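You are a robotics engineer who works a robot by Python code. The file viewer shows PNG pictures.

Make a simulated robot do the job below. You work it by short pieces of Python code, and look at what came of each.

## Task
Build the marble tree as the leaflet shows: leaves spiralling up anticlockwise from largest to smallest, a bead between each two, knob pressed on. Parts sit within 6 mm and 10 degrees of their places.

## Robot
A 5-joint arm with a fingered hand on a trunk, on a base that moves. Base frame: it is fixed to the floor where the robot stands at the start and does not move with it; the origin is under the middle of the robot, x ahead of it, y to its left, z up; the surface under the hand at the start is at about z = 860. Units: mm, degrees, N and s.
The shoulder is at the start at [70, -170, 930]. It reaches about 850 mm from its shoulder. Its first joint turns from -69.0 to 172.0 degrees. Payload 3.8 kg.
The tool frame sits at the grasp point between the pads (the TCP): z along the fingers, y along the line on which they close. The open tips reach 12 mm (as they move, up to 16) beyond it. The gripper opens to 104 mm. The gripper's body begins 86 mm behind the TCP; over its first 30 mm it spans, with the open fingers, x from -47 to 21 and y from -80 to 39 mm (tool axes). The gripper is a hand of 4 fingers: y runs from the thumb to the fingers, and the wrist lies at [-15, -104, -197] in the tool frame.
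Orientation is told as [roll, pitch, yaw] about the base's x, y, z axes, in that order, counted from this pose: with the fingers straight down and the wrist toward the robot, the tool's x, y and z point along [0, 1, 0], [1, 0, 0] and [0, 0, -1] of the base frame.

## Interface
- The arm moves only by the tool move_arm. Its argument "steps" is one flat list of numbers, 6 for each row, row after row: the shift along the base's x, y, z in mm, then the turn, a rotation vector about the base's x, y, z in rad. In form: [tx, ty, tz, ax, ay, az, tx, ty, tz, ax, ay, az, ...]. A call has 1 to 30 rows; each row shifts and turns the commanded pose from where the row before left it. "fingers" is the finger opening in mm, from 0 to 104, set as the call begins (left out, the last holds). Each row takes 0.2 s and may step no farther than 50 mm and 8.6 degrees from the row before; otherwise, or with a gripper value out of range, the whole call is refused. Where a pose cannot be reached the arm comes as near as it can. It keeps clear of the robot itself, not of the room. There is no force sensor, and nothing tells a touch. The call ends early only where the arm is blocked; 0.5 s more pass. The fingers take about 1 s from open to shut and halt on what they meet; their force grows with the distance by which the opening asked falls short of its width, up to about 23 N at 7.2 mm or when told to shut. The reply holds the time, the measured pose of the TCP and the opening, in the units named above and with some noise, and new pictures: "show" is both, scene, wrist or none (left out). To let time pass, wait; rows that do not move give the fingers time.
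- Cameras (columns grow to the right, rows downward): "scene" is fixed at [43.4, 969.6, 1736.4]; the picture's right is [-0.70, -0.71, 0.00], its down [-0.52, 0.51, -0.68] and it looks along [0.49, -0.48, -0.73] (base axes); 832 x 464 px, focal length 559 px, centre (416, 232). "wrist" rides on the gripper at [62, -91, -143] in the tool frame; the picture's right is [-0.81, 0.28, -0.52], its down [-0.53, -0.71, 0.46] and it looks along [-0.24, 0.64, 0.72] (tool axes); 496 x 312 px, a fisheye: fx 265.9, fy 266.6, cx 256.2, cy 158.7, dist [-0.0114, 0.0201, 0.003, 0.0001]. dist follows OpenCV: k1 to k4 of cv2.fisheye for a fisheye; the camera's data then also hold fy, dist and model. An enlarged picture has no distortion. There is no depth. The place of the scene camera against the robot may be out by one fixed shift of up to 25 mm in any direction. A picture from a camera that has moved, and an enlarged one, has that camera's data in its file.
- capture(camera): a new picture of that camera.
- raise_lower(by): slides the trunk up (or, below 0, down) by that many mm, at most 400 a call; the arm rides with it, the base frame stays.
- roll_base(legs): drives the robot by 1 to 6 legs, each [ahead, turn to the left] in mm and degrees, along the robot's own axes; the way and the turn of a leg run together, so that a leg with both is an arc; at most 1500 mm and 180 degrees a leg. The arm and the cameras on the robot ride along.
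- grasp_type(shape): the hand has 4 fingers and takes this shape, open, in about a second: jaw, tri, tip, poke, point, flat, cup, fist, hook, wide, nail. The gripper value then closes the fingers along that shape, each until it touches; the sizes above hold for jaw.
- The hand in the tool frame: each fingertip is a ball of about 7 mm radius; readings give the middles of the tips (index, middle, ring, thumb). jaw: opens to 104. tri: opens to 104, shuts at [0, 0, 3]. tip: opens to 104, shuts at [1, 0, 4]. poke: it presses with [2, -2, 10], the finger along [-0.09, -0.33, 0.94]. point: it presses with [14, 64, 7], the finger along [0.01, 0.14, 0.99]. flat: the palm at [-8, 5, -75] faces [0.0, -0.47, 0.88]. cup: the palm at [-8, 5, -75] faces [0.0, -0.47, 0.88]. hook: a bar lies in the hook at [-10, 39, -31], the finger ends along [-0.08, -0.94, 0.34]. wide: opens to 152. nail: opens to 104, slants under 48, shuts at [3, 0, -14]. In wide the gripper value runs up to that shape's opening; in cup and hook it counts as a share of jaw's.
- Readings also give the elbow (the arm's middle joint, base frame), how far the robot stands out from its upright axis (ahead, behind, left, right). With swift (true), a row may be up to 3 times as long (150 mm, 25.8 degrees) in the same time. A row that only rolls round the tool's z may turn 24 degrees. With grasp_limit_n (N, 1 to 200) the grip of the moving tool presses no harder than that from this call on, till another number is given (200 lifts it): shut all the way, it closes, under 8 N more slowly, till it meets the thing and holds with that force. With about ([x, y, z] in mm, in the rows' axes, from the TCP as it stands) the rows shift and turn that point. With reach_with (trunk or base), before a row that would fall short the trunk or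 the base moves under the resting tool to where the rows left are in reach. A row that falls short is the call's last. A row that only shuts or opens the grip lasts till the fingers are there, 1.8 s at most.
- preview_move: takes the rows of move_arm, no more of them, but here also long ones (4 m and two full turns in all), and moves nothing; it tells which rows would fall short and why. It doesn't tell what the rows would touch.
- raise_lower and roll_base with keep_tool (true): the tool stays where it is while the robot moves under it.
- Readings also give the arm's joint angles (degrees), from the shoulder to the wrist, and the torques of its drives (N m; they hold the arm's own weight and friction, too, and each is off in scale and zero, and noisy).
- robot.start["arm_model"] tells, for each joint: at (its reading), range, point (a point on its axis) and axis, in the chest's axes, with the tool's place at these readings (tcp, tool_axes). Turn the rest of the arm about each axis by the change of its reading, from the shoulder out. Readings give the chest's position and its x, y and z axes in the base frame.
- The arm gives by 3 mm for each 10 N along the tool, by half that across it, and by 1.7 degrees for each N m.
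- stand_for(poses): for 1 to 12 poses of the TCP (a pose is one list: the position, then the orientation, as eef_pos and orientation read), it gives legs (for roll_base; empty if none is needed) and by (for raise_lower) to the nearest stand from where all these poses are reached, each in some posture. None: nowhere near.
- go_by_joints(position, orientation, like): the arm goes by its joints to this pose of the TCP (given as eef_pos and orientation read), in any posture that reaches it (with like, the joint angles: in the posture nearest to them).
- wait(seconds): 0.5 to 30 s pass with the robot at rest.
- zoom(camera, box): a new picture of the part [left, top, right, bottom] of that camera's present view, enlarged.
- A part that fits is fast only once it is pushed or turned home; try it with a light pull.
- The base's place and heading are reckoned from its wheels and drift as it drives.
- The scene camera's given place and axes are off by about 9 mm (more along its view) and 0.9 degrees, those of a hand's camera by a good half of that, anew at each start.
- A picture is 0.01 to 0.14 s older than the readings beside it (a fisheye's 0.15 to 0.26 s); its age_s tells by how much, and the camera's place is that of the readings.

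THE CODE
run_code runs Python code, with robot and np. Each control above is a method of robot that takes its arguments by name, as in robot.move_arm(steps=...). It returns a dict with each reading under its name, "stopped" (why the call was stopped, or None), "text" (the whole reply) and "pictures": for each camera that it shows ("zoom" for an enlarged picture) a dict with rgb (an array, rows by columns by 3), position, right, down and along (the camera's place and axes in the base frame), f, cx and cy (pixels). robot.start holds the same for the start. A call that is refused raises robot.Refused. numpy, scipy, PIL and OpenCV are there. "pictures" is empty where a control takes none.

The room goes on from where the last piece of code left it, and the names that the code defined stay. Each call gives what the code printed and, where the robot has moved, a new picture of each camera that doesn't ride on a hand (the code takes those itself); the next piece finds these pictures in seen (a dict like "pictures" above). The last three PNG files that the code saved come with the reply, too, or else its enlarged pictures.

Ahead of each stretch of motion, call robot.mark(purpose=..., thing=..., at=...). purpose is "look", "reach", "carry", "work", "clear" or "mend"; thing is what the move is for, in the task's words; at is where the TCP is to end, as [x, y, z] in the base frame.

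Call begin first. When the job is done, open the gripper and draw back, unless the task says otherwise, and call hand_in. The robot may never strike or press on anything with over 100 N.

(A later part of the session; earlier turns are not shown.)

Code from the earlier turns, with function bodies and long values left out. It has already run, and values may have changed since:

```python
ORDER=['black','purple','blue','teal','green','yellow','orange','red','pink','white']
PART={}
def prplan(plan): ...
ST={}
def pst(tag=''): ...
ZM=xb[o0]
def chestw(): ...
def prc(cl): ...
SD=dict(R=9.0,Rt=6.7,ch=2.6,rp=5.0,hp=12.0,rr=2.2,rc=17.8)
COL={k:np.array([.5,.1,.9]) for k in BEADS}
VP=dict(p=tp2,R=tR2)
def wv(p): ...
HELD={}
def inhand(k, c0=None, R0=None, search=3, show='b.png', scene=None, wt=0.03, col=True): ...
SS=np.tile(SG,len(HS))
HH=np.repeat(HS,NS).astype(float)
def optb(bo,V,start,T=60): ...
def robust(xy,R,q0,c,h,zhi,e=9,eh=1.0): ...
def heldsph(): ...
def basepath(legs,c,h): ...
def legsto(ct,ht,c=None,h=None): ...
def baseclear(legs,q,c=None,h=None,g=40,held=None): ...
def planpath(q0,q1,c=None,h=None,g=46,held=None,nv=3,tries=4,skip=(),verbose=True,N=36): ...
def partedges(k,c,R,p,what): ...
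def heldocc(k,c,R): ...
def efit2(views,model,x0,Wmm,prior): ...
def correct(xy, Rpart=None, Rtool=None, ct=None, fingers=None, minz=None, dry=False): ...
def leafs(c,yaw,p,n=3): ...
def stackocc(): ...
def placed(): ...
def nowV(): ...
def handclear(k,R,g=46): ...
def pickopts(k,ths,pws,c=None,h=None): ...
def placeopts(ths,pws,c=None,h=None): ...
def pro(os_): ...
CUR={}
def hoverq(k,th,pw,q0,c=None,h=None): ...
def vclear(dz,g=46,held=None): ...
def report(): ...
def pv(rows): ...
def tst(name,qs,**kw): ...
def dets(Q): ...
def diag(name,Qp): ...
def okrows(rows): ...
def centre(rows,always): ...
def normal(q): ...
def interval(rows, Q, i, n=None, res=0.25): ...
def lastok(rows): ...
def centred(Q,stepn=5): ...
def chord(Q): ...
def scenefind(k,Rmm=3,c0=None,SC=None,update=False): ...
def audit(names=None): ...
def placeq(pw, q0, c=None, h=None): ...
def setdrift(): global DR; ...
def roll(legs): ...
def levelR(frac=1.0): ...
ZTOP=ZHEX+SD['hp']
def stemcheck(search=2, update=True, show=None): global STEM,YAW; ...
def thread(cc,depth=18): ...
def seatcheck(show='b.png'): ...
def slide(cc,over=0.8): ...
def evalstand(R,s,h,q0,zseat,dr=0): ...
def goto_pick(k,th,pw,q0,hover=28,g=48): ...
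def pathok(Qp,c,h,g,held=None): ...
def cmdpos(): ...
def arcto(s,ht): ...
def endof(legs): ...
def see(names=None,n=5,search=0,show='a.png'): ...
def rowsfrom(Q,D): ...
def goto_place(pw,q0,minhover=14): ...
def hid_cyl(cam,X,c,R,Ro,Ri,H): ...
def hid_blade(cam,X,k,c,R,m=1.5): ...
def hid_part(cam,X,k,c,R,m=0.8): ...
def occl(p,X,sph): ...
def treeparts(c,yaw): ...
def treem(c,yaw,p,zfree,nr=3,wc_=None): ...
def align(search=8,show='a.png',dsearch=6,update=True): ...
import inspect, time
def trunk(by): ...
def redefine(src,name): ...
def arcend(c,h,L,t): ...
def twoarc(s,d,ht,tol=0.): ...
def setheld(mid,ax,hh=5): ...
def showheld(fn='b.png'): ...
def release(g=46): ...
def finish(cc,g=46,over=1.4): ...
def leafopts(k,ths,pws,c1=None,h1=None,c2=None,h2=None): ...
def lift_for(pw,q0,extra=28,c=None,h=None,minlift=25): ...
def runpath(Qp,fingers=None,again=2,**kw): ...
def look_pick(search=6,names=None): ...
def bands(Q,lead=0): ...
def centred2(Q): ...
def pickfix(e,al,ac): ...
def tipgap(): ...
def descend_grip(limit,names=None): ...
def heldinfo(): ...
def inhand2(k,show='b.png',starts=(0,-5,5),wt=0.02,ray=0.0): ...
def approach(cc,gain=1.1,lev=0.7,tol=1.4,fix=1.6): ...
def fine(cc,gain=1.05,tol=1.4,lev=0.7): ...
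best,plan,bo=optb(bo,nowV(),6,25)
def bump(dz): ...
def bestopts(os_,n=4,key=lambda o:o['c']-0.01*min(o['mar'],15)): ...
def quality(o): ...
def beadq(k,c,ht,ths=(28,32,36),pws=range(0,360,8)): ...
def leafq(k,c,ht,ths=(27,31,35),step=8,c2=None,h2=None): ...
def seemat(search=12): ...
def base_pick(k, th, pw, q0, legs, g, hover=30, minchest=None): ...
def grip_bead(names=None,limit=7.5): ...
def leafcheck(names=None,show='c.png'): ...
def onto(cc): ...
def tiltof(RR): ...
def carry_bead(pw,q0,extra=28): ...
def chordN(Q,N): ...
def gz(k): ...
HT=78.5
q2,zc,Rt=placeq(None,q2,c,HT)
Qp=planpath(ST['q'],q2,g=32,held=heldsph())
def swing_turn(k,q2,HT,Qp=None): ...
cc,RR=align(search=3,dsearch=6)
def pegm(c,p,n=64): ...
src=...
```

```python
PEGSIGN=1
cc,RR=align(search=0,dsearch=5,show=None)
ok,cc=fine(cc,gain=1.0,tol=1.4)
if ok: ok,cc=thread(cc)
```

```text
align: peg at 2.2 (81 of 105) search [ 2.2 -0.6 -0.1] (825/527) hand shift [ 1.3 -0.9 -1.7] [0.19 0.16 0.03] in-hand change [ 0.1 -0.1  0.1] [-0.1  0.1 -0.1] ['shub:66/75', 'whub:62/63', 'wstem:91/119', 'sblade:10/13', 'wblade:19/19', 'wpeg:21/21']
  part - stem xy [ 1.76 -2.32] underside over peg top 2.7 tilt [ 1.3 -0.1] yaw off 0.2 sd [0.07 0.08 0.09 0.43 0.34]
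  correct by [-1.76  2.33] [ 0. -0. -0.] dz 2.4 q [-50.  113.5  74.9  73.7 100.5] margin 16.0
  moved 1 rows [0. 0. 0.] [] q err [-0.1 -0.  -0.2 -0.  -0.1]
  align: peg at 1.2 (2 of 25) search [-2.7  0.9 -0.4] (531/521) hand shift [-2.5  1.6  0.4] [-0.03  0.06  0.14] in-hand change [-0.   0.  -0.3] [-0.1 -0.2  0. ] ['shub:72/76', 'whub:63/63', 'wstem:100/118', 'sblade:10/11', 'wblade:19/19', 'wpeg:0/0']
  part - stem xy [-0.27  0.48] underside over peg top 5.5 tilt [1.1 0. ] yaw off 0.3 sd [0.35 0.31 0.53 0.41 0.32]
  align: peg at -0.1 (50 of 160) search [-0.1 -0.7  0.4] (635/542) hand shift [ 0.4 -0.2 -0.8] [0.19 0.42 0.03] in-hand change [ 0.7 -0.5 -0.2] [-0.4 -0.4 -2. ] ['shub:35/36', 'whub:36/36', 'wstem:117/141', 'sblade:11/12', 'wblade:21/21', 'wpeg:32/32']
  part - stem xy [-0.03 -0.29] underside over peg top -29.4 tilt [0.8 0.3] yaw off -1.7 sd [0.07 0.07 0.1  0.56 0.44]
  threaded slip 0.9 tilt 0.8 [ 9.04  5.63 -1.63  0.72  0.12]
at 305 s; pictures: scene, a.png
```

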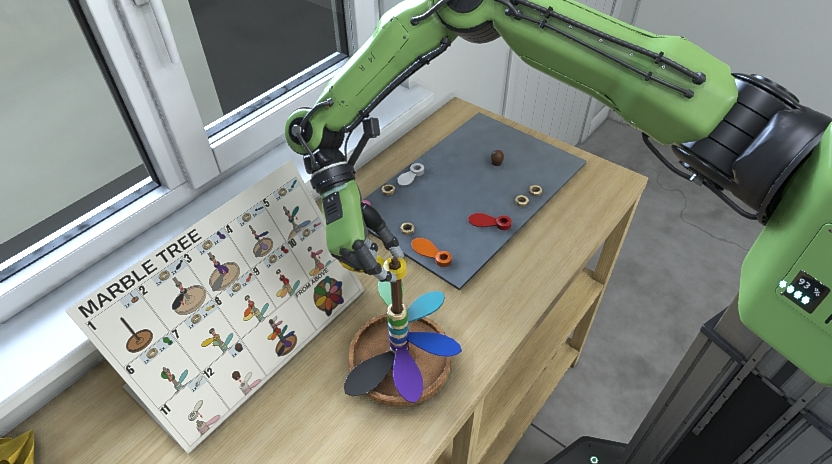

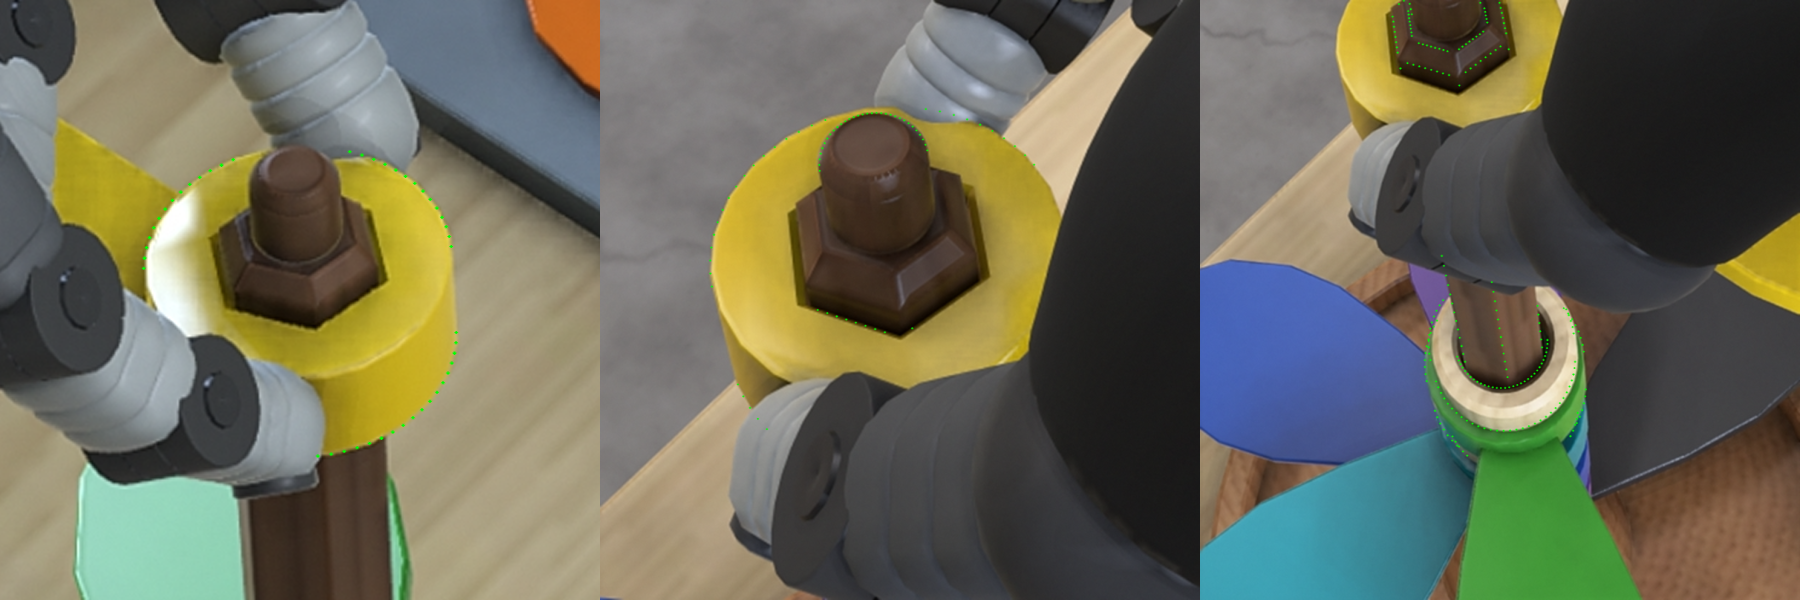

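```python
ok=finish(cc,48)
audit()
best,plan,bo=optb(bo,nowV(),11,20); print(best,bo); prplan(plan)
```

```text
{'table': (155, 1.0), 'wall': (101, 1.0), 'parts': (249, 1.0), 'stem': (7, 0.0), 'tree': (1, 1.0)}
  slid [ 422.7  645.2 1033. ] [ 9.39  5.82 -1.56  0.44  0.07] 28.9
  gap over seat -0.60 [0.19 0.16] ['s:49/54']
  gap over seat -0.35 [0.06 0.04] ['s:48/55']
  stem moved by [ 0.   -0.21  0.06] ['s:126/134']
  stack top 1039.1
  audit: orange 0.2 (83%), red 0.4 (85%), pink 0.3 (71%), white 0.6 (81%), b2 0.0 (83%), b3 0.1 (86%), b7 0.3 (82%), b8 0.2 (89%)
29.861440970633762 ['b1', 'b9', 'b4', 'b5', 'b6', 'b3', 'b8', 'b2', 'b7']
b3     th30 al90 | pick s 380 h 61 psi  30 z 1406 [-45, 55, 37, 55, 97]        c0.6 | place s 380 h 61 psi  36 z 1449 [-41, 117, 127, -30, 155]    c0.7
orange th35 al58 | pick s 380 h 61 psi 305 z 1264 [-29, 56, 125, -98, 155]     c0.8 | place s 380 h 61 psi  30 z 1439 [-39, 113, 129, -34, 158]    c0.8
b8     th30 al90 | pick s 380 h 61 psi  12 z 1317 [-42, 77, 78, 1, 131]        c0.8 | place s 380 h 61 psi  36 z 1449 [-41, 117, 127, -30, 155]    c0.7
red    th24 al85 | pick s 380 h 61 psi 297 z 1411 [-46, 51, 102, -74, 164]     c0.7 | place s 380 h 61 psi  54 z 1452 [-41, 119, 120, -13, 141]    c0.8
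b2     th30 al90 | pick s 380 h 61 psi  18 z 1420 [-38, 50, 22, 59, 100]       c0.7 | place s 380 h 61 psi  36 z 1449 [-41, 117, 127, -30, 155]    c0.7
pink   th35 al52 | pick s 380 h 61 psi 297 z 1277 [12, 49, 68, -73, 128]       c1.2 | place s-100 h128 psi 336 z 1240 [45, 71, 65, -108, 111]      c1.4
b7     th35 al90 | pick s 400 h 68 psi 306 z 1420 [3, 49, 28, -26, 133]        c1.0 | place s 400 h 68 psi  90 z 1465 [-44, 108, 93, 40, 115]      c1.0
white  th16 al79 | pick s 400 h 68 psi 356 z 1271 [-57, 81, 39, 20, 149]       c1.0 | place s 400 h 68 psi 168 z 1446 [-59, 140, 78, 72, 56]       c1.3
knob   th 8 al90 | pick s 400 h 68 psi 348 z 1414 [-49, 58, 33, 15, 127]       c1.0 | place s 400 h 68 psi 156 z 1466 [-54, 132, 87, 57, 59]       c1.0
at 310 s; pictures: scene, b.png
```

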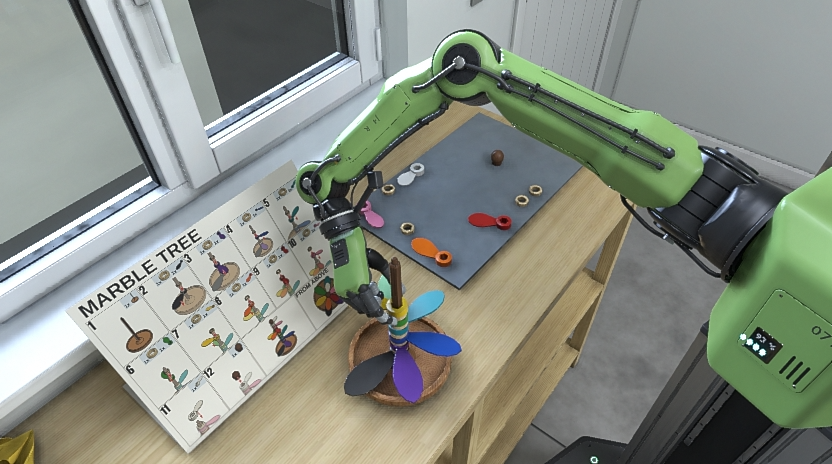

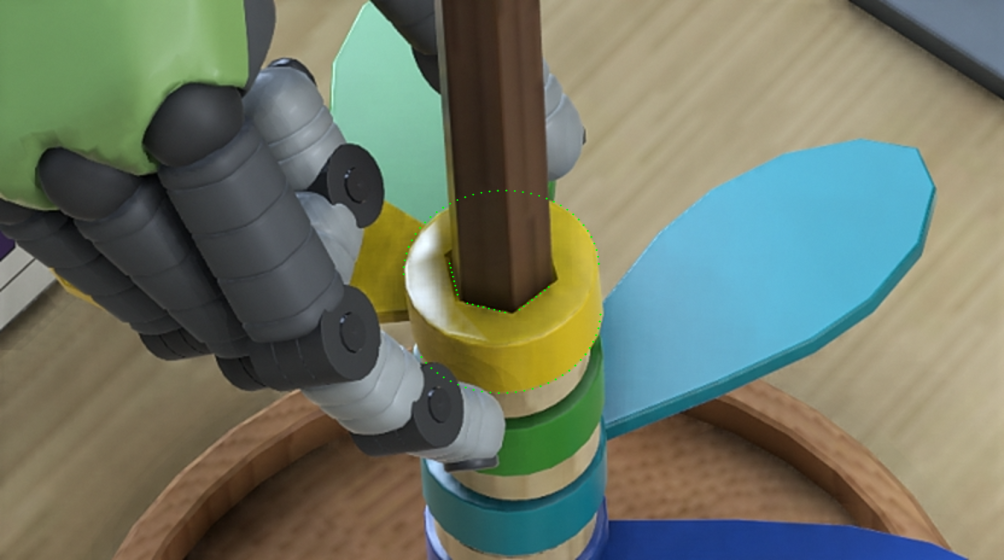

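```python
c,h=chestw(); print(SS.min(),SS.max(),HH.min(),HH.max())
for ht in (58.5,60,61.5):
    print('==',ht)
    for k in ('b3','b8','b2','b7'):
        v,a_,b_=beadq(k,c,ht,ths=(26,30)); print(k,'%.2f'%v); pro([a_,b_]) if a_ and ht==60 else None
    for k in ('orange','red'):
        v,a_,b_=leafq(k,c,ht,ths=(22,25,28,31,35),step=5); print(k,'%.2f'%v); pro([a_,b_]) if a_ else None
```

```text
-400.0 400.0 38.0 128.0
== 58.5
b3 0.80
b8 0.80
b2 0.80
b7 1.14
orange 0.99
  th 35 psi 309.9100331438791 [-27.  56. 130. -99. 150.] z 1244 c 0.91 mar 14 hc 66
  th 35 psi 34.40000000000009 [-36. 121. 130. -28. 162.] z 1401 c 0.82 mar 10 
red 0.70
  th 22 psi 288.1112141957011 [-34.  43.  99. -82. 157.] z 1435 c 0.70 mar 15 hc 27
  th 22 psi 44.39999999999998 [-41. 133. 126. -25. 158.] z 1424 c 0.70 mar 14 
== 60
b3 0.69
  th 26 psi 40 [-51.  59.  45.  53.  91.] z 1396 c 0.61 mar 15 hc 10
  th 26 psi 40 [-41. 126. 127. -29. 158.] z 1434 c 0.69 mar 14 
b8 0.74
  th 26 psi 304 [ -8.  45.  88. -79. 131.] z 1361 c 0.67 mar 36 hc 7
  th 26 psi 40 [-41. 126. 127. -29. 158.] z 1434 c 0.69 mar 14 
b2 0.69
  th 26 psi 24 [-43.  51.  31.  54.  94.] z 1428 c 0.63 mar 23 hc 24
  th 26 psi 40 [-41. 126. 127. -29. 158.] z 1434 c 0.69 mar 14 
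b7 1.10
  th 26 psi 312 [ 17.  43.  29. -34. 108.] z 1429 c 1.09 mar 27 hc 8
  th 26 psi 40 [-41. 126. 127. -29. 158.] z 1434 c 0.69 mar 14 
orange 0.85
  th 35 psi 309.9100331438791 [-30.  58. 129. -97. 153.] z 1256 c 0.85 mar 15 hc 66
  th 35 psi 34.40000000000009 [-37. 116. 129. -29. 158.] z 1418 c 0.81 mar 14 
red 0.70
  th 22 psi 288.1112141957011 [-35.  42.  97. -80. 159.] z 1445 c 0.70 mar 13 hc 27
  th 22 psi 44.39999999999998 [-42. 129. 126. -27. 155.] z 1440 c 0.68 mar 17 
== 61.5
b3 0.68
b8 0.69
b2 0.68
b7 1.11
orange 0.79
  th 28 psi 309.9100331438791 [-27.  51. 121. -95. 145.] z 1305 c 0.79 mar 20 hc 68
  th 28 psi 34.40000000000009 [-43. 122. 129. -35. 160.] z 1446 c 0.71 mar 12 
red 0.72
  th 22 psi 293.1112141957011 [-40.  45.  98. -77. 160.] z 1440 c 0.70 mar 12 hc 27
  th 22 psi 49.39999999999998 [-42. 123. 124. -22. 147.] z 1452 c 0.72 mar 20
at 310 s; pictures: none, as the robot has not moved
```

```python
CUR['th']=28
ok=base_pick('b3',28,34,[-48,57,41,54,94],[[0,60.8-chestw()[1]]],44)
if ok: pst(); e,al,ac=look_pick()
```

```text
hover q [-47.4  55.6  41.7  52.7  93.4] chest 1410 going to 1444
{'table': (310, 0.0), 'wall': (165, 0.83), 'parts': (298, 1.0), 'stem': (32, 0.17), 'tree': (141, 0.0), 'base': (65, 0.0)}
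{'table': (155, 0.0), 'wall': (101, 0.0), 'parts': (243, 0.0), 'stem': (12, 0.0), 'tree': (0, 0.0)}
  rolled: asked s,d,h 373 8 60.8 odometry 372 6 60.4
  nothing in view
  hover 34
  hover q [-47.6  56.2  42.4  52.2  93.7] trunk by 0
{'table': (309, 0.0), 'wall': (168, 0.0), 'parts': (297, 0.0), 'stem': (127, 0.0), 'tree': (184, 0.0)}
  path 12 rows, 424 mm (straight 423), worst penalty 0.0 {'table': (36, 1.0), 'wall': (168, 0.0), 'parts': (29, 1.0), 'stem': (129, 0.0), 'tree': (170, 0.16)}
  moved 12 rows [-0.9 -0.3 -0.3] ['mean -0.1 slope -0.3 sd 0.3 chord -0.32 Nz -0.4'] q err [ 0.1 -0.1 -0.2  0.5 -0. ]
 t 317.3 tcp [518.5 160.8 913.5] psi 33.8 th 28.2 lev 0.2 q [-47.5  56.1  42.2  52.7  93.7] chest [ -51.1  360.  1440.7] h 60.18 g 44.4 | fk err [-0.1 -0.5 -0.2] [-0.  -0.1  0. ] stopped None
  see shift [-0.06  1.2  -0.38] [0.35 0.34 0.13] ['b3:45/45', 'b2:119/119', 'red:139/167', 'b8:77/106', 'b7:100/102', 'orange:110/156'] sd [0.05 0.04 0.12] spread 1.7
  drift [ 8.49 10.76  0.36] base s,d,h 373 7 60.5 residual [-0.1  0.1 -0.4]
  target vs map [-0.1 -0.1  0.1] on mat [-0. -0.] yaw 0.0 {'n': 44, 'inl': 1.0, 'med': 0.017}
  pinch - part [-0.31  1.59 32.53] along closing line 0.7 across 1.5 level 0.1
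at 317 s; pictures: scene, a.png, b.png
```

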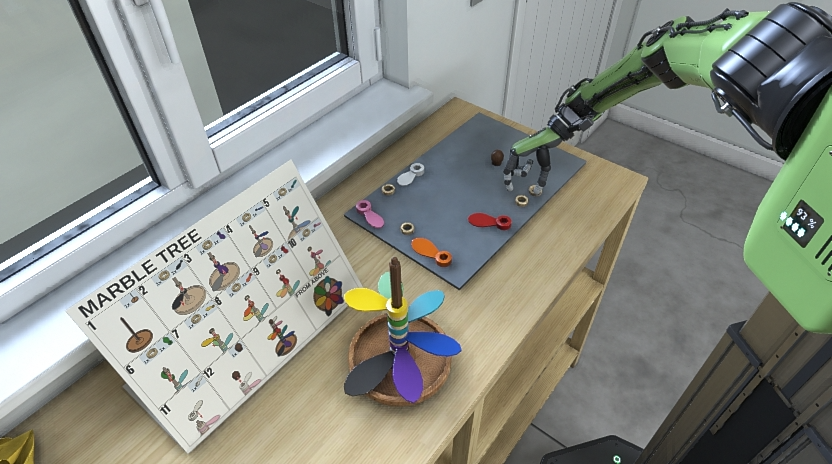

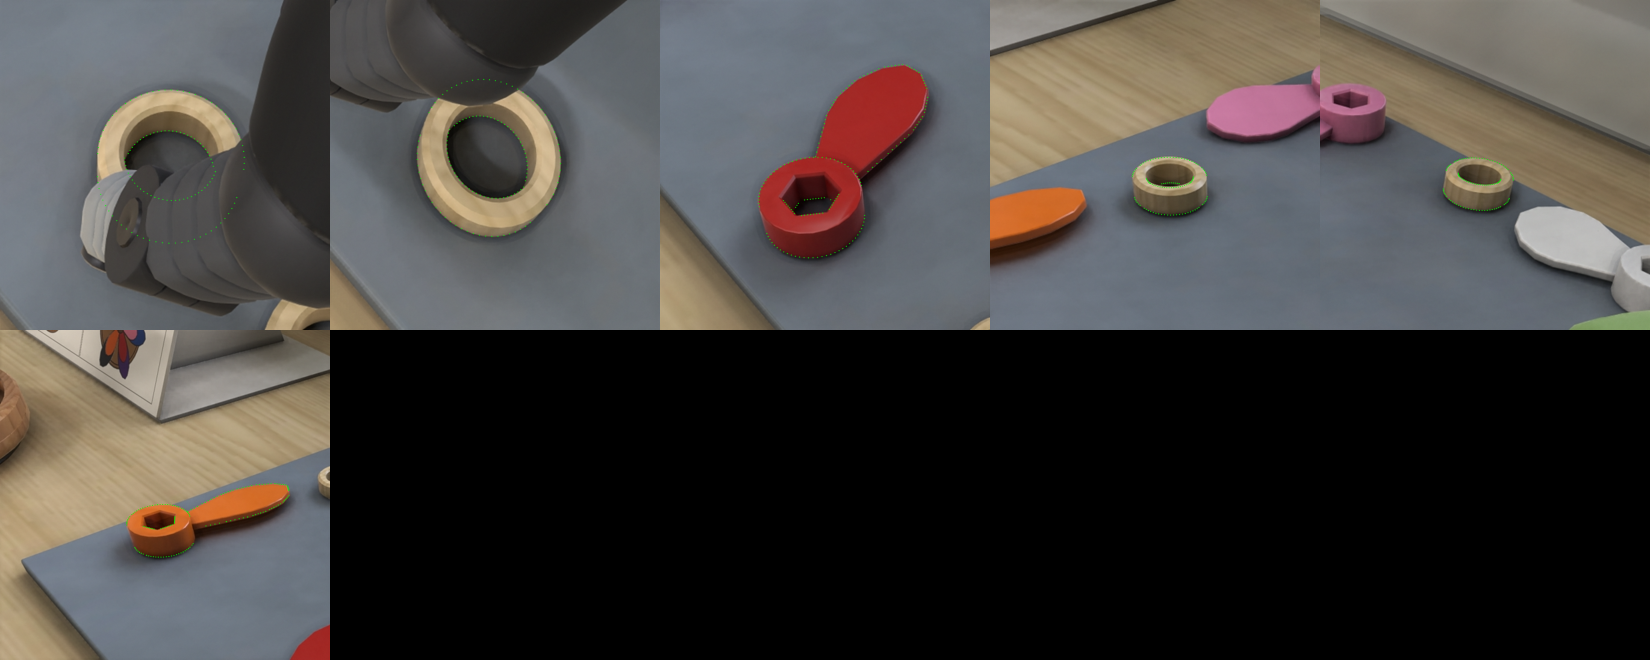

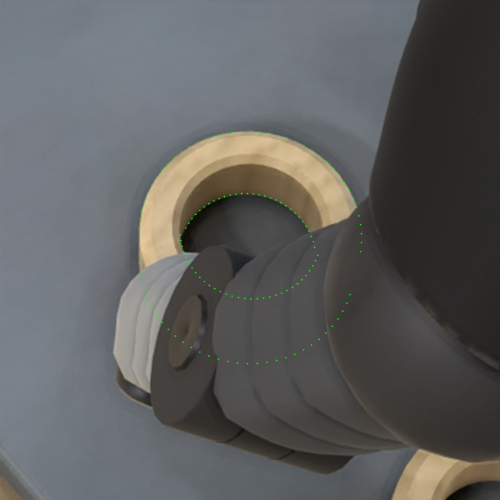

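```python
ok=grip_bead(); print(ok)
if ok:
    a_=HELD['R'][:,2]; hh=(ST['tips'][[0,3]]-HELD['c'])@a_; tl=tiltof(VP['R']@HELD['R'])
    if hh.mean()<10.2 and tl<2.5: ok,cc=carry_bead(40,[-41,123,127,-28,156])
    else: print('CHECK GRIP',hh,tl)
```

```text
pinch - part [-0.31  1.59 32.53] along closing line 0.7 across 1.5 level 0.1
  see shift [ 0.53 -1.53  0.85] [ 0.17  0.06 -0.21] ['red:134/162', 'b2:84/84', 'b3:92/92', 'b8:105/105', 'b7:100/103'] sd [0.05 0.05 0.11] spread 1.1
  pinch - part [ 0.24  0.04 -0.07] along closing line 0.2 across -0.1 level 0.0
  width 35.3 tips gap 36.5 [[-0.3, 22.6, 4.1], [0.7, -27.9, 2.9]]
  rose 1 mm: width 24.9 tips gap 27.3 [[0.3, 17.9, 4.4], [1.2, -23.4, 3.4]]
  in hand b3 middle [-3.25 -0.04 10.36] axis [ 0.467  0.023 -0.884] change [ 1.28  1.6  -2.93 -0.51  1.21  0.  ] world c [525.2 175.2 866. ] tilt [1.2 0.5] yaw -0.0 {'n': 76, 'inl': 0.92, 'med': 0.085}
  tip heights over the underside (index, thumb) [12.3 12.7] across [0.4 0.7]
True
CHECK GRIP [12.3476968  12.68762675] 1.317106218887221
at 320 s; pictures: scene, b.png
```

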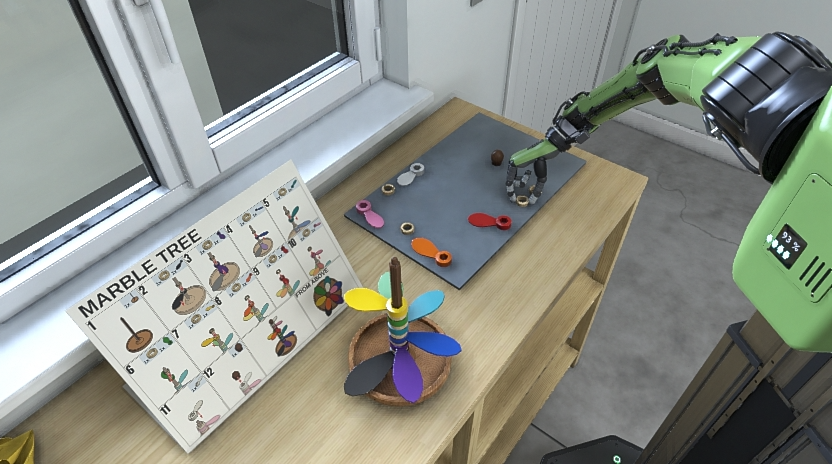

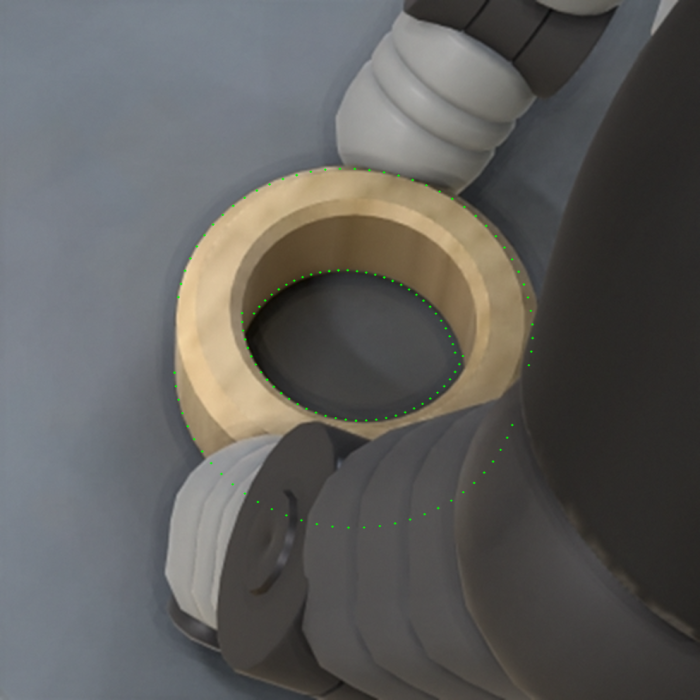

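```python
redefine(inspect.getsource(grip_bead).replace("search=3,wt=0.15)","search=3,wt=0.15,wz=1.0)").replace("c0=np.r_[PART[k]['p'],ZM]","c0=np.r_[PART[k]['p'],ZM+0.5]"),'grip_bead')
c0=np.r_[PART['b3']['p'],ZM+0.5]; ct=VP['R'].T@(c0-VP['p']); ct[1]=ST['tips'][[0,3],1].mean()+0.5
inhand('b3',ct,VP['R'].T,search=3,wt=0.15,wz=1.0,show='c.png'); heldinfo()
def beadgood():
    hh=(ST['tips'][[0,3]]-HELD['c'])@HELD['R'][:,2]; tl=tiltof(VP['R']@HELD['R']); return hh.mean()<10.2 and tl<2.8
if beadgood(): ok,cc=carry_bead(40,[-41,123,127,-28,156])
```

```text
in hand b3 middle [-2.18 -1.92  7.05] axis [ 0.474  0.027 -0.88 ] change [ 0.23  0.24 -0.   -1.02  1.12  0.  ] world c [524.  173.6 869.4] tilt [1.1 1. ] yaw -0.0 {'n': 75, 'inl': 0.91, 'med': 0.022}
  tip heights over the underside (index, thumb) [9.  9.2] across [0.9 1.2]
  place q [-39.3 119.9 127.6 -28.5 153.4] chest 1424 now 1409
  lifted 43, tips gap 27.0
  in hand b3 middle [-2.31 -0.94  7.02] axis [ 0.472  0.024 -0.881] change [ 0.16  0.24 -0.03  0.19 -0.05  0.  ] world c [524.9 174.  912.3] tilt [1.1 0.8] yaw -0.0 {'n': 76, 'inl': 0.95, 'med': 0.05}
  tip heights over the underside (index, thumb) [10.   9.7] across [2.  0.5]
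  place q [-39.5 120.4 127.8 -28.7 153.9] hover 26
  path 17 rows, 605 mm (straight 554), worst penalty 0.2 {'table': (31, 0.0), 'wall': (146, 0.56), 'parts': (37, 0.0), 'stem': (15, 1.0), 'tree': (67, 0.57)}
STOPPED None ["row 15 (row 15: the arm can't take that pose from this posture; short by 24.0 mm and 1.0 degrees)"] ['mean -0.8 slope -0.2 sd 0.6 chord -0.43 Nz -0.6']
  going on along the same path, deviation 0.9
STOPPED None ["row 2 (row 2: the arm can't take that pose from this posture; short by 36.0 mm and 3.0 degrees)"] ['mean 1.0 slope -0.9 sd 0.9 chord -0.34 Nz -0.5']
  going on along the same path, deviation 0.6
  moved 5 rows [-2.3 -3.2  2.5] ['mean 1.1 slope -1.3 sd 1.1 chord -0.19 Nz -0.5'] q err [-0.  -0.2  0.2 -0.2 -0.1]
 t 326.9 tcp [ 421.2  640.3 1191.3] psi 39.6 th 28.2 lev 1.4 q [-39.5 120.2 128.  -28.9 153.8] chest [ -50.5  359.6 1452.5] h 60.18 g 25.8 | fk err [-0.9  0.1  2.4] [-0.  -0.1  0. ] stopped None
  align: search [-4.5 -0.7 -0. ] (580/548) hand shift [0.2 2.5 1.7] [ 0.27 -0.19  0.09] in-hand change [ 0.7 -1.1 -1.5] [1.2 0.4 0. ] ['shub:122/123', 'whub:66/74', 'wstem:174/195']
  part - stem xy [-1.7   0.13] underside over peg top 32.5 tilt [ 0.4 -1.2]  sd [0.15 0.14 0.22 0.49 0.45]
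  tip heights over the underside (index, thumb) [7.4 8.1] across [0.5 1.2]
at 327 s; pictures: scene, c.png, b.png, a.png
```

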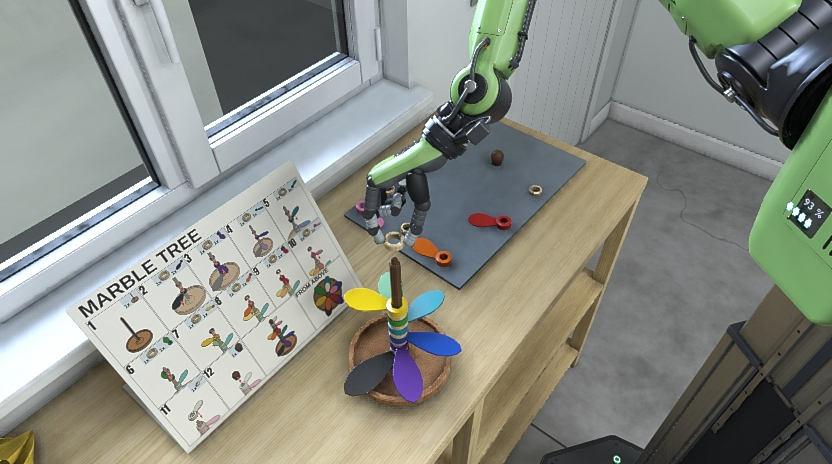

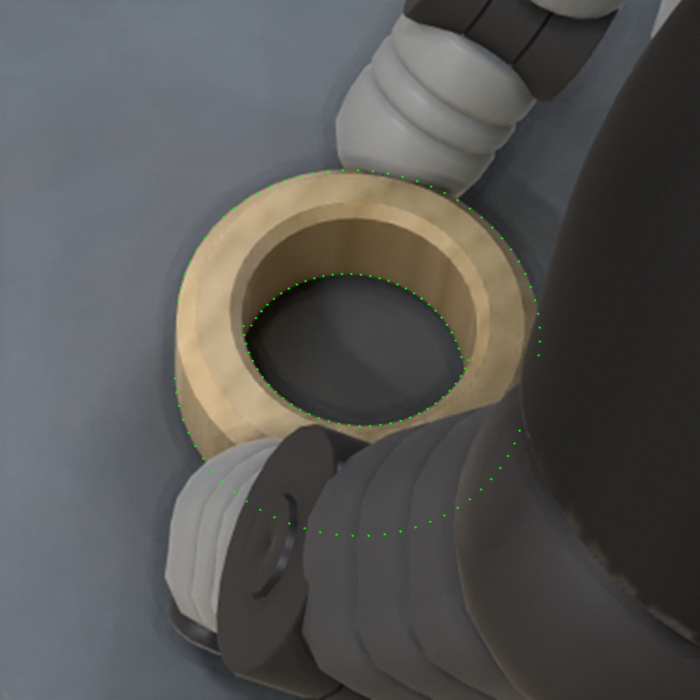

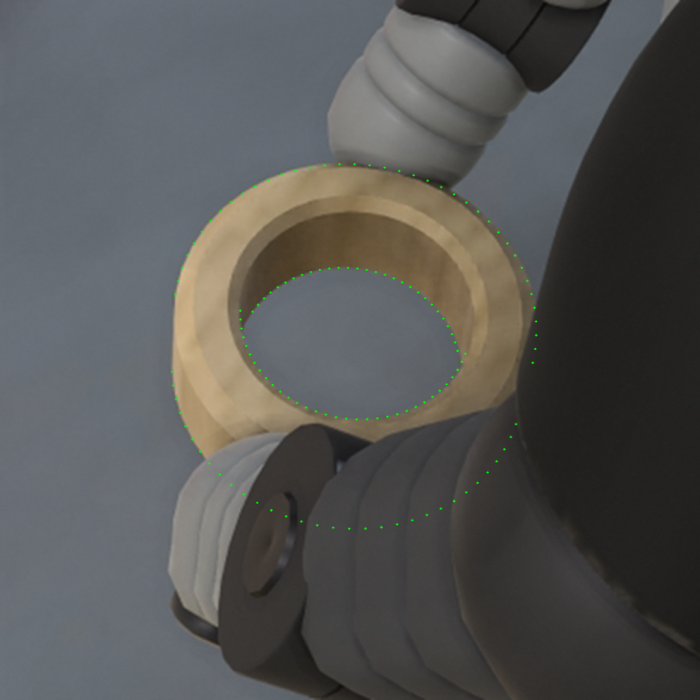

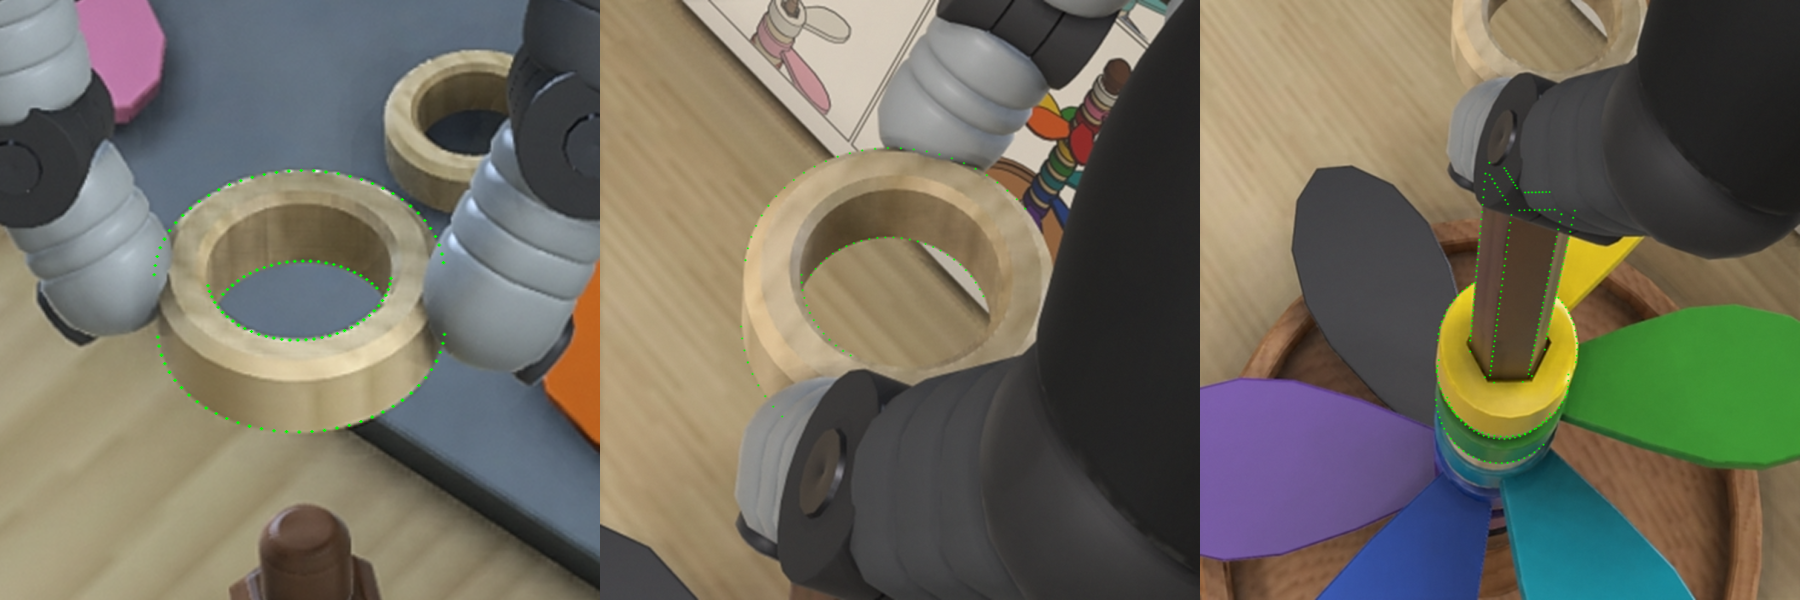

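```python
ok,cc=onto(cc)
```

```text
drift [ 8.72 11.66  0.38] base s,d,h 373 8 60.6 residual [0.2 1.5 1.7]
  align: peg at 0.5 (91 of 105) search [ 0.5 -0.1 -0.2] (913/506) hand shift [ 0.7  1.5 -0.7] [ 0.25 -0.18  0.05] in-hand change [ 0.1 -0.3 -0.4] [-0.  -0.2  0. ] ['shub:114/115', 'whub:69/73', 'wstem:157/167', 'wpeg:20/20']
  part - stem xy [-1.27  1.34] underside over peg top 1.7 tilt [ 0.2 -1.2]  sd [0.11 0.08 0.15 0.51 0.48]
  correct by [ 1.27 -1.34] [ 0.  0. -0.] dz -1.8 q [-39.5 119.8 127.7 -28.6 153.4] margin 16.3
  moved 1 rows [0. 0. 0.] [] q err [ 0.1 -0.1  0.2 -0.2 -0.1]
  align: peg at 1.2 (100 of 130) search [ 1.2 -0.  -0.2] (959/573) hand shift [-2.1 -1.1 -0.4] [ 0.2  -0.09  0.01] in-hand change [-0.   0.   0.1] [ 0.3 -0.1  0. ] ['shub:116/116', 'whub:66/74', 'wstem:165/176', 'wpeg:24/25']
  part - stem xy [-1.04 -0.74] underside over peg top 0.6 tilt [ 0.1 -1.6]  sd [0.1  0.08 0.13 0.49 0.47]
  align: peg at -0.1 (58 of 160) search [-0.1 -0.   0.1] (721/494) hand shift [0.3 0.2 0.5] [ 0.24 -0.1   0.03] in-hand change [ 0.5  0.3 -0. ] [ 1.4 -0.6  0. ] ['shub:63/68', 'whub:36/38', 'wstem:166/191', 'wpeg:31/32']
  part - stem xy [-0.8  -0.01] underside over peg top -28.5 tilt [-0.4 -3. ]  sd [0.1  0.08 0.17 0.9  0.75]
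  threaded slip 0.6 tilt 3.0 [ 9.07  4.82 -0.15  0.    0.13]
at 330 s; pictures: scene, a.png
```

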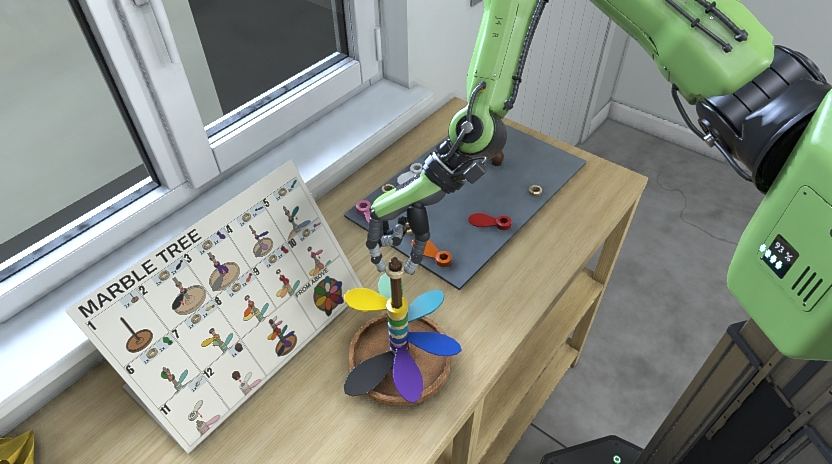

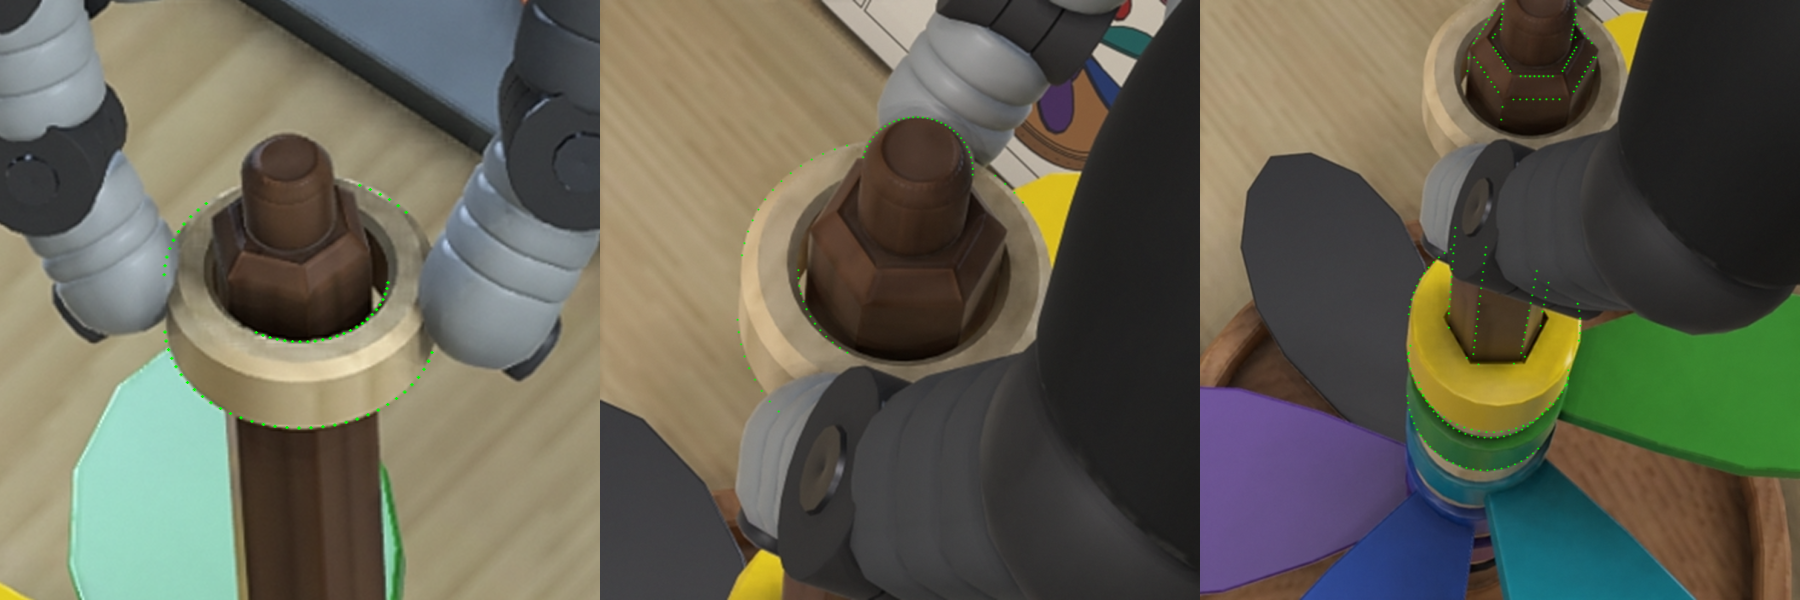

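```python
ok=finish(cc,46,over=1.0)
audit()
_=leafopts('orange',[28,31,34],range(300,316,4))
```

```text
{'table': (169, 1.0), 'wall': (188, 1.0), 'parts': (258, 1.0), 'stem': (5, 0.0), 'tree': (0, 1.0)}
  slid [ 423.2  638.5 1046.3] [ 8.99  4.59 -0.1   0.16  0.09] 26.6
  gap over seat -1.41 [0.05 0.07] ['s:33/39']
  gap over seat -0.17 [-0.13 -0.14] ['s:36/46']
  stem moved by [ 0.18 -0.23  0.12] ['s:121/139']
  stack top 1048.9
  audit: orange 0.1 (59%), red 0.4 (70%), pink 0.2 (96%), white 0.6 (84%), b2 0.1 (86%), b7 0.3 (86%), b8 1.2 (12%)
  th 28 al 56 pick psi 308 [-24.  50. 121. -98. 143.] z 1296 c 0.83 mar 17 hc 69 | place psi 32 [-43. 125. 130. -37. 164.] z 1440 c 0.73 mar 7
  th 28 al 52 pick psi 312 [-27.  51. 121. -93. 143.] z 1302 c 0.80 mar 21 hc 67 | place psi 36 [-41. 123. 128. -32. 159.] z 1439 c 0.70 mar 13
  th 31 al 56 pick psi 308 [-27.  53. 124. -98. 148.] z 1280 c 0.84 mar 16 hc 68 | place psi 32 [-41. 121. 130. -35. 162.] z 1433 c 0.73 mar 10
  th 31 al 52 pick psi 312 [-30.  55. 124. -93. 148.] z 1286 c 0.80 mar 19 hc 66 | place psi 36 [-40. 119. 128. -30. 157.] z 1433 c 0.75 mar 15
  th 34 al 60 pick psi 304 [ -26.   54.  127. -104.  152.] z 1257 c 0.89 mar 11 hc 70 | place psi 28 [-40. 119. 132. -38. 164.] z 1426 c 0.78 mar 7
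  th 34 al 56 pick psi 308 [-29.  56. 127. -98. 153.] z 1264 c 0.84 mar 16 hc 67 | place psi 32 [-39. 116. 130. -33. 159.] z 1428 c 0.76 mar 12
  th 34 al 52 pick psi 312 [-32.  59. 127. -93. 154.] z 1269 c 0.79 mar 17 hc 64 | place psi 36 [-38. 114. 128. -28. 155.] z 1429 c 0.82 mar 16
at 333 s; pictures: scene, b.png
```

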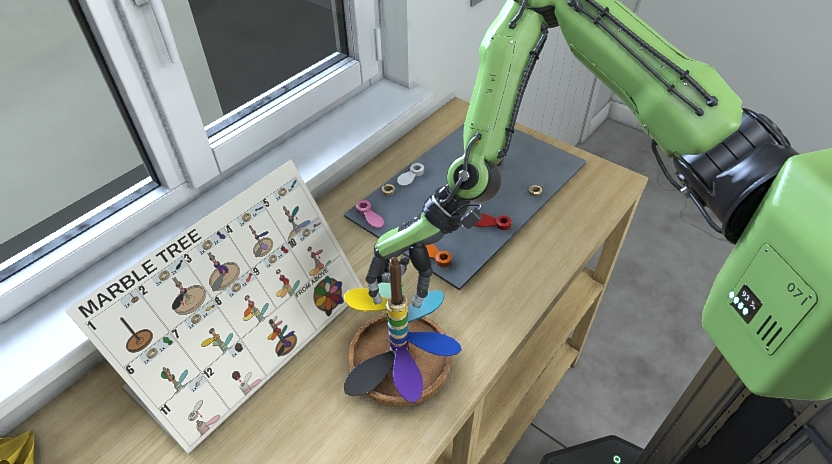

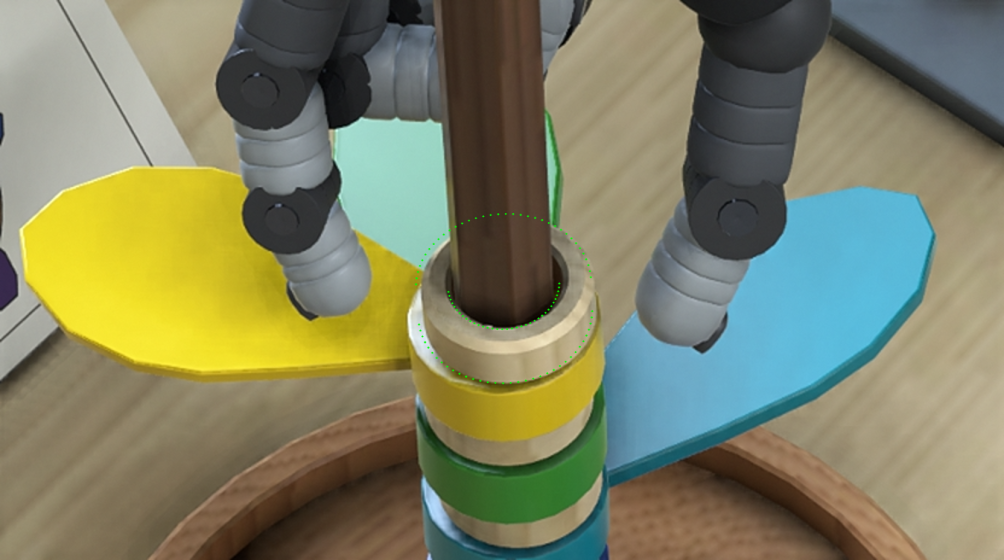

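```python
CUR['th']=32
ok=goto_pick('orange',32,310,[-29,55,125,-96,150],hover=85,g=48)
if ok: pst(); e,al,ac=look_pick()
```

```text
hover q [-28.9  54.7 125.1 -95.8 149.8] trunk by 49
{'table': (169, 0.0), 'wall': (189, 0.0), 'parts': (257, 0.0), 'stem': (9, 0.0), 'tree': (5, 0.0)}
  path 14 rows, 281 mm (straight 279), worst penalty 0.0 {'table': (89, 1.0), 'wall': (148, 0.56), 'parts': (76, 1.0), 'stem': (9, 0.0), 'tree': (27, 0.14)}
  moved 14 rows [0.4 0.6 0.2] ['mean -0.0 slope -0.0 sd 0.4 chord 0.20 Nz -0.1'] q err [ 0.1  0.1 -0.2  0.  -0.2]
 t 337.4 tcp [525.1 412.  964.3] psi -50.3 th 32.0 lev 0.1 q [-28.8  54.8 124.9 -95.8 149.6] chest [ -50.7  359.8 1360.3] h 60.18 g 47.6 | fk err [ 0.2  0.2 -0.7] [0.1 0.  0.1] stopped None
  see shift [ 0.74 -1.09 -1.5 ] [-0.27 -0.24 -0.1 ] ['b8:131/131', 'b7:95/117', 'pink:107/121', 'white:100/115', 'orange:70/85'] sd [0.11 0.1  0.29] spread 3.0
  drift [ 8.73 11.55  0.35] base s,d,h 374 8 60.5 residual [ 0.5 -0.7 -1.5]
  target vs map [ 0.  -0.1 -0.4] on mat [-0.1 -0. ] yaw 0.1 {'n': 91, 'inl': 0.97, 'med': 0.103}
  pinch - part [ 2.18 -2.16 80.87] along closing line 3.7 across 0.3 level 0.5
at 337 s; pictures: scene, a.png, b.png
```

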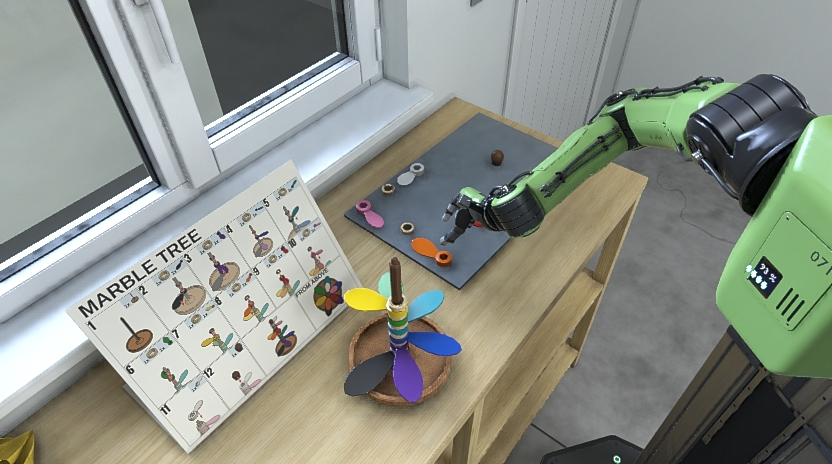

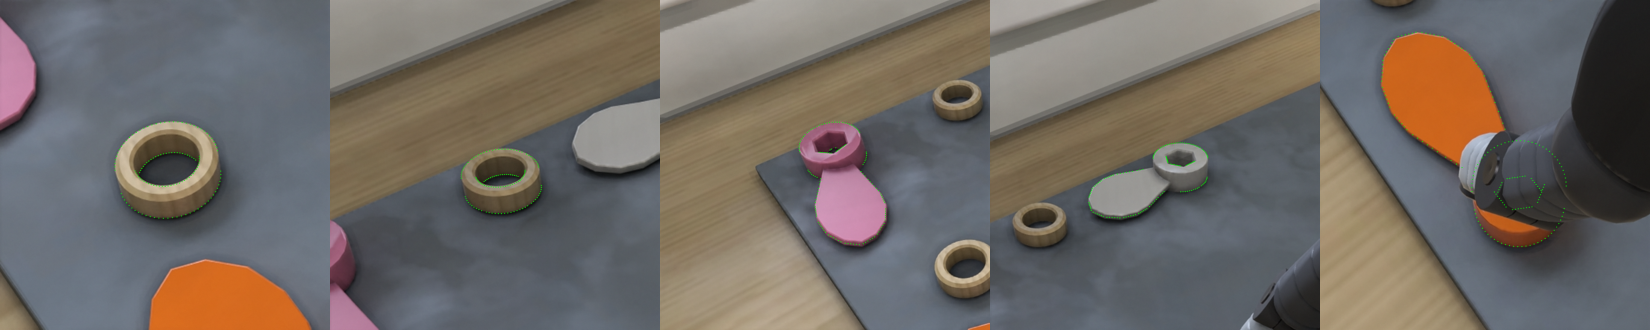

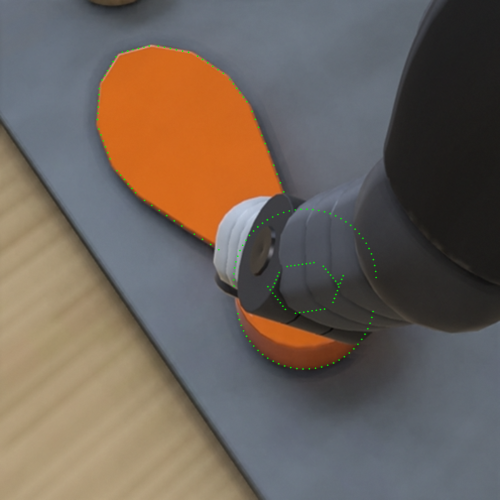

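```python
ok=descend_grip(16); print(ok)
```

```text
pinch - part [ 2.18 -2.16 80.87] along closing line 3.7 across 0.3 level 0.5
  see shift [ 0.41 -0.62 -0.1 ] [-0.41 -0.16 -0.15] ['b8:99/126', 'b7:30/72', 'orange:114/125', 'pink:101/114', 'white:90/110'] sd [0.16 0.08 0.24] spread 1.1
  pinch - part [ 2.59 -2.79 -0.81] along closing line 3.8 across 0.2 level 0.5
  width 32.4 tips gap 29.7 [[1.4, 21.0, 4.2], [-0.2, -22.7, 1.9]]
  in hand orange middle [-1.98 -0.2   6.26] axis [ 0.537  0.029 -0.843] change [ 0.42 -0.37 -0.79  0.32 -0.35  2.82] world c [533.1 426.5 868.1] tilt [ 1.2 -0.4] yaw 6.7 {'n': 134, 'inl': 0.92, 'med': 0.088}
  tip heights over the underside (index, thumb) [11.2 11. ] across [ 1.7 -0.8]
True
at 340 s; pictures: scene, b.png
```

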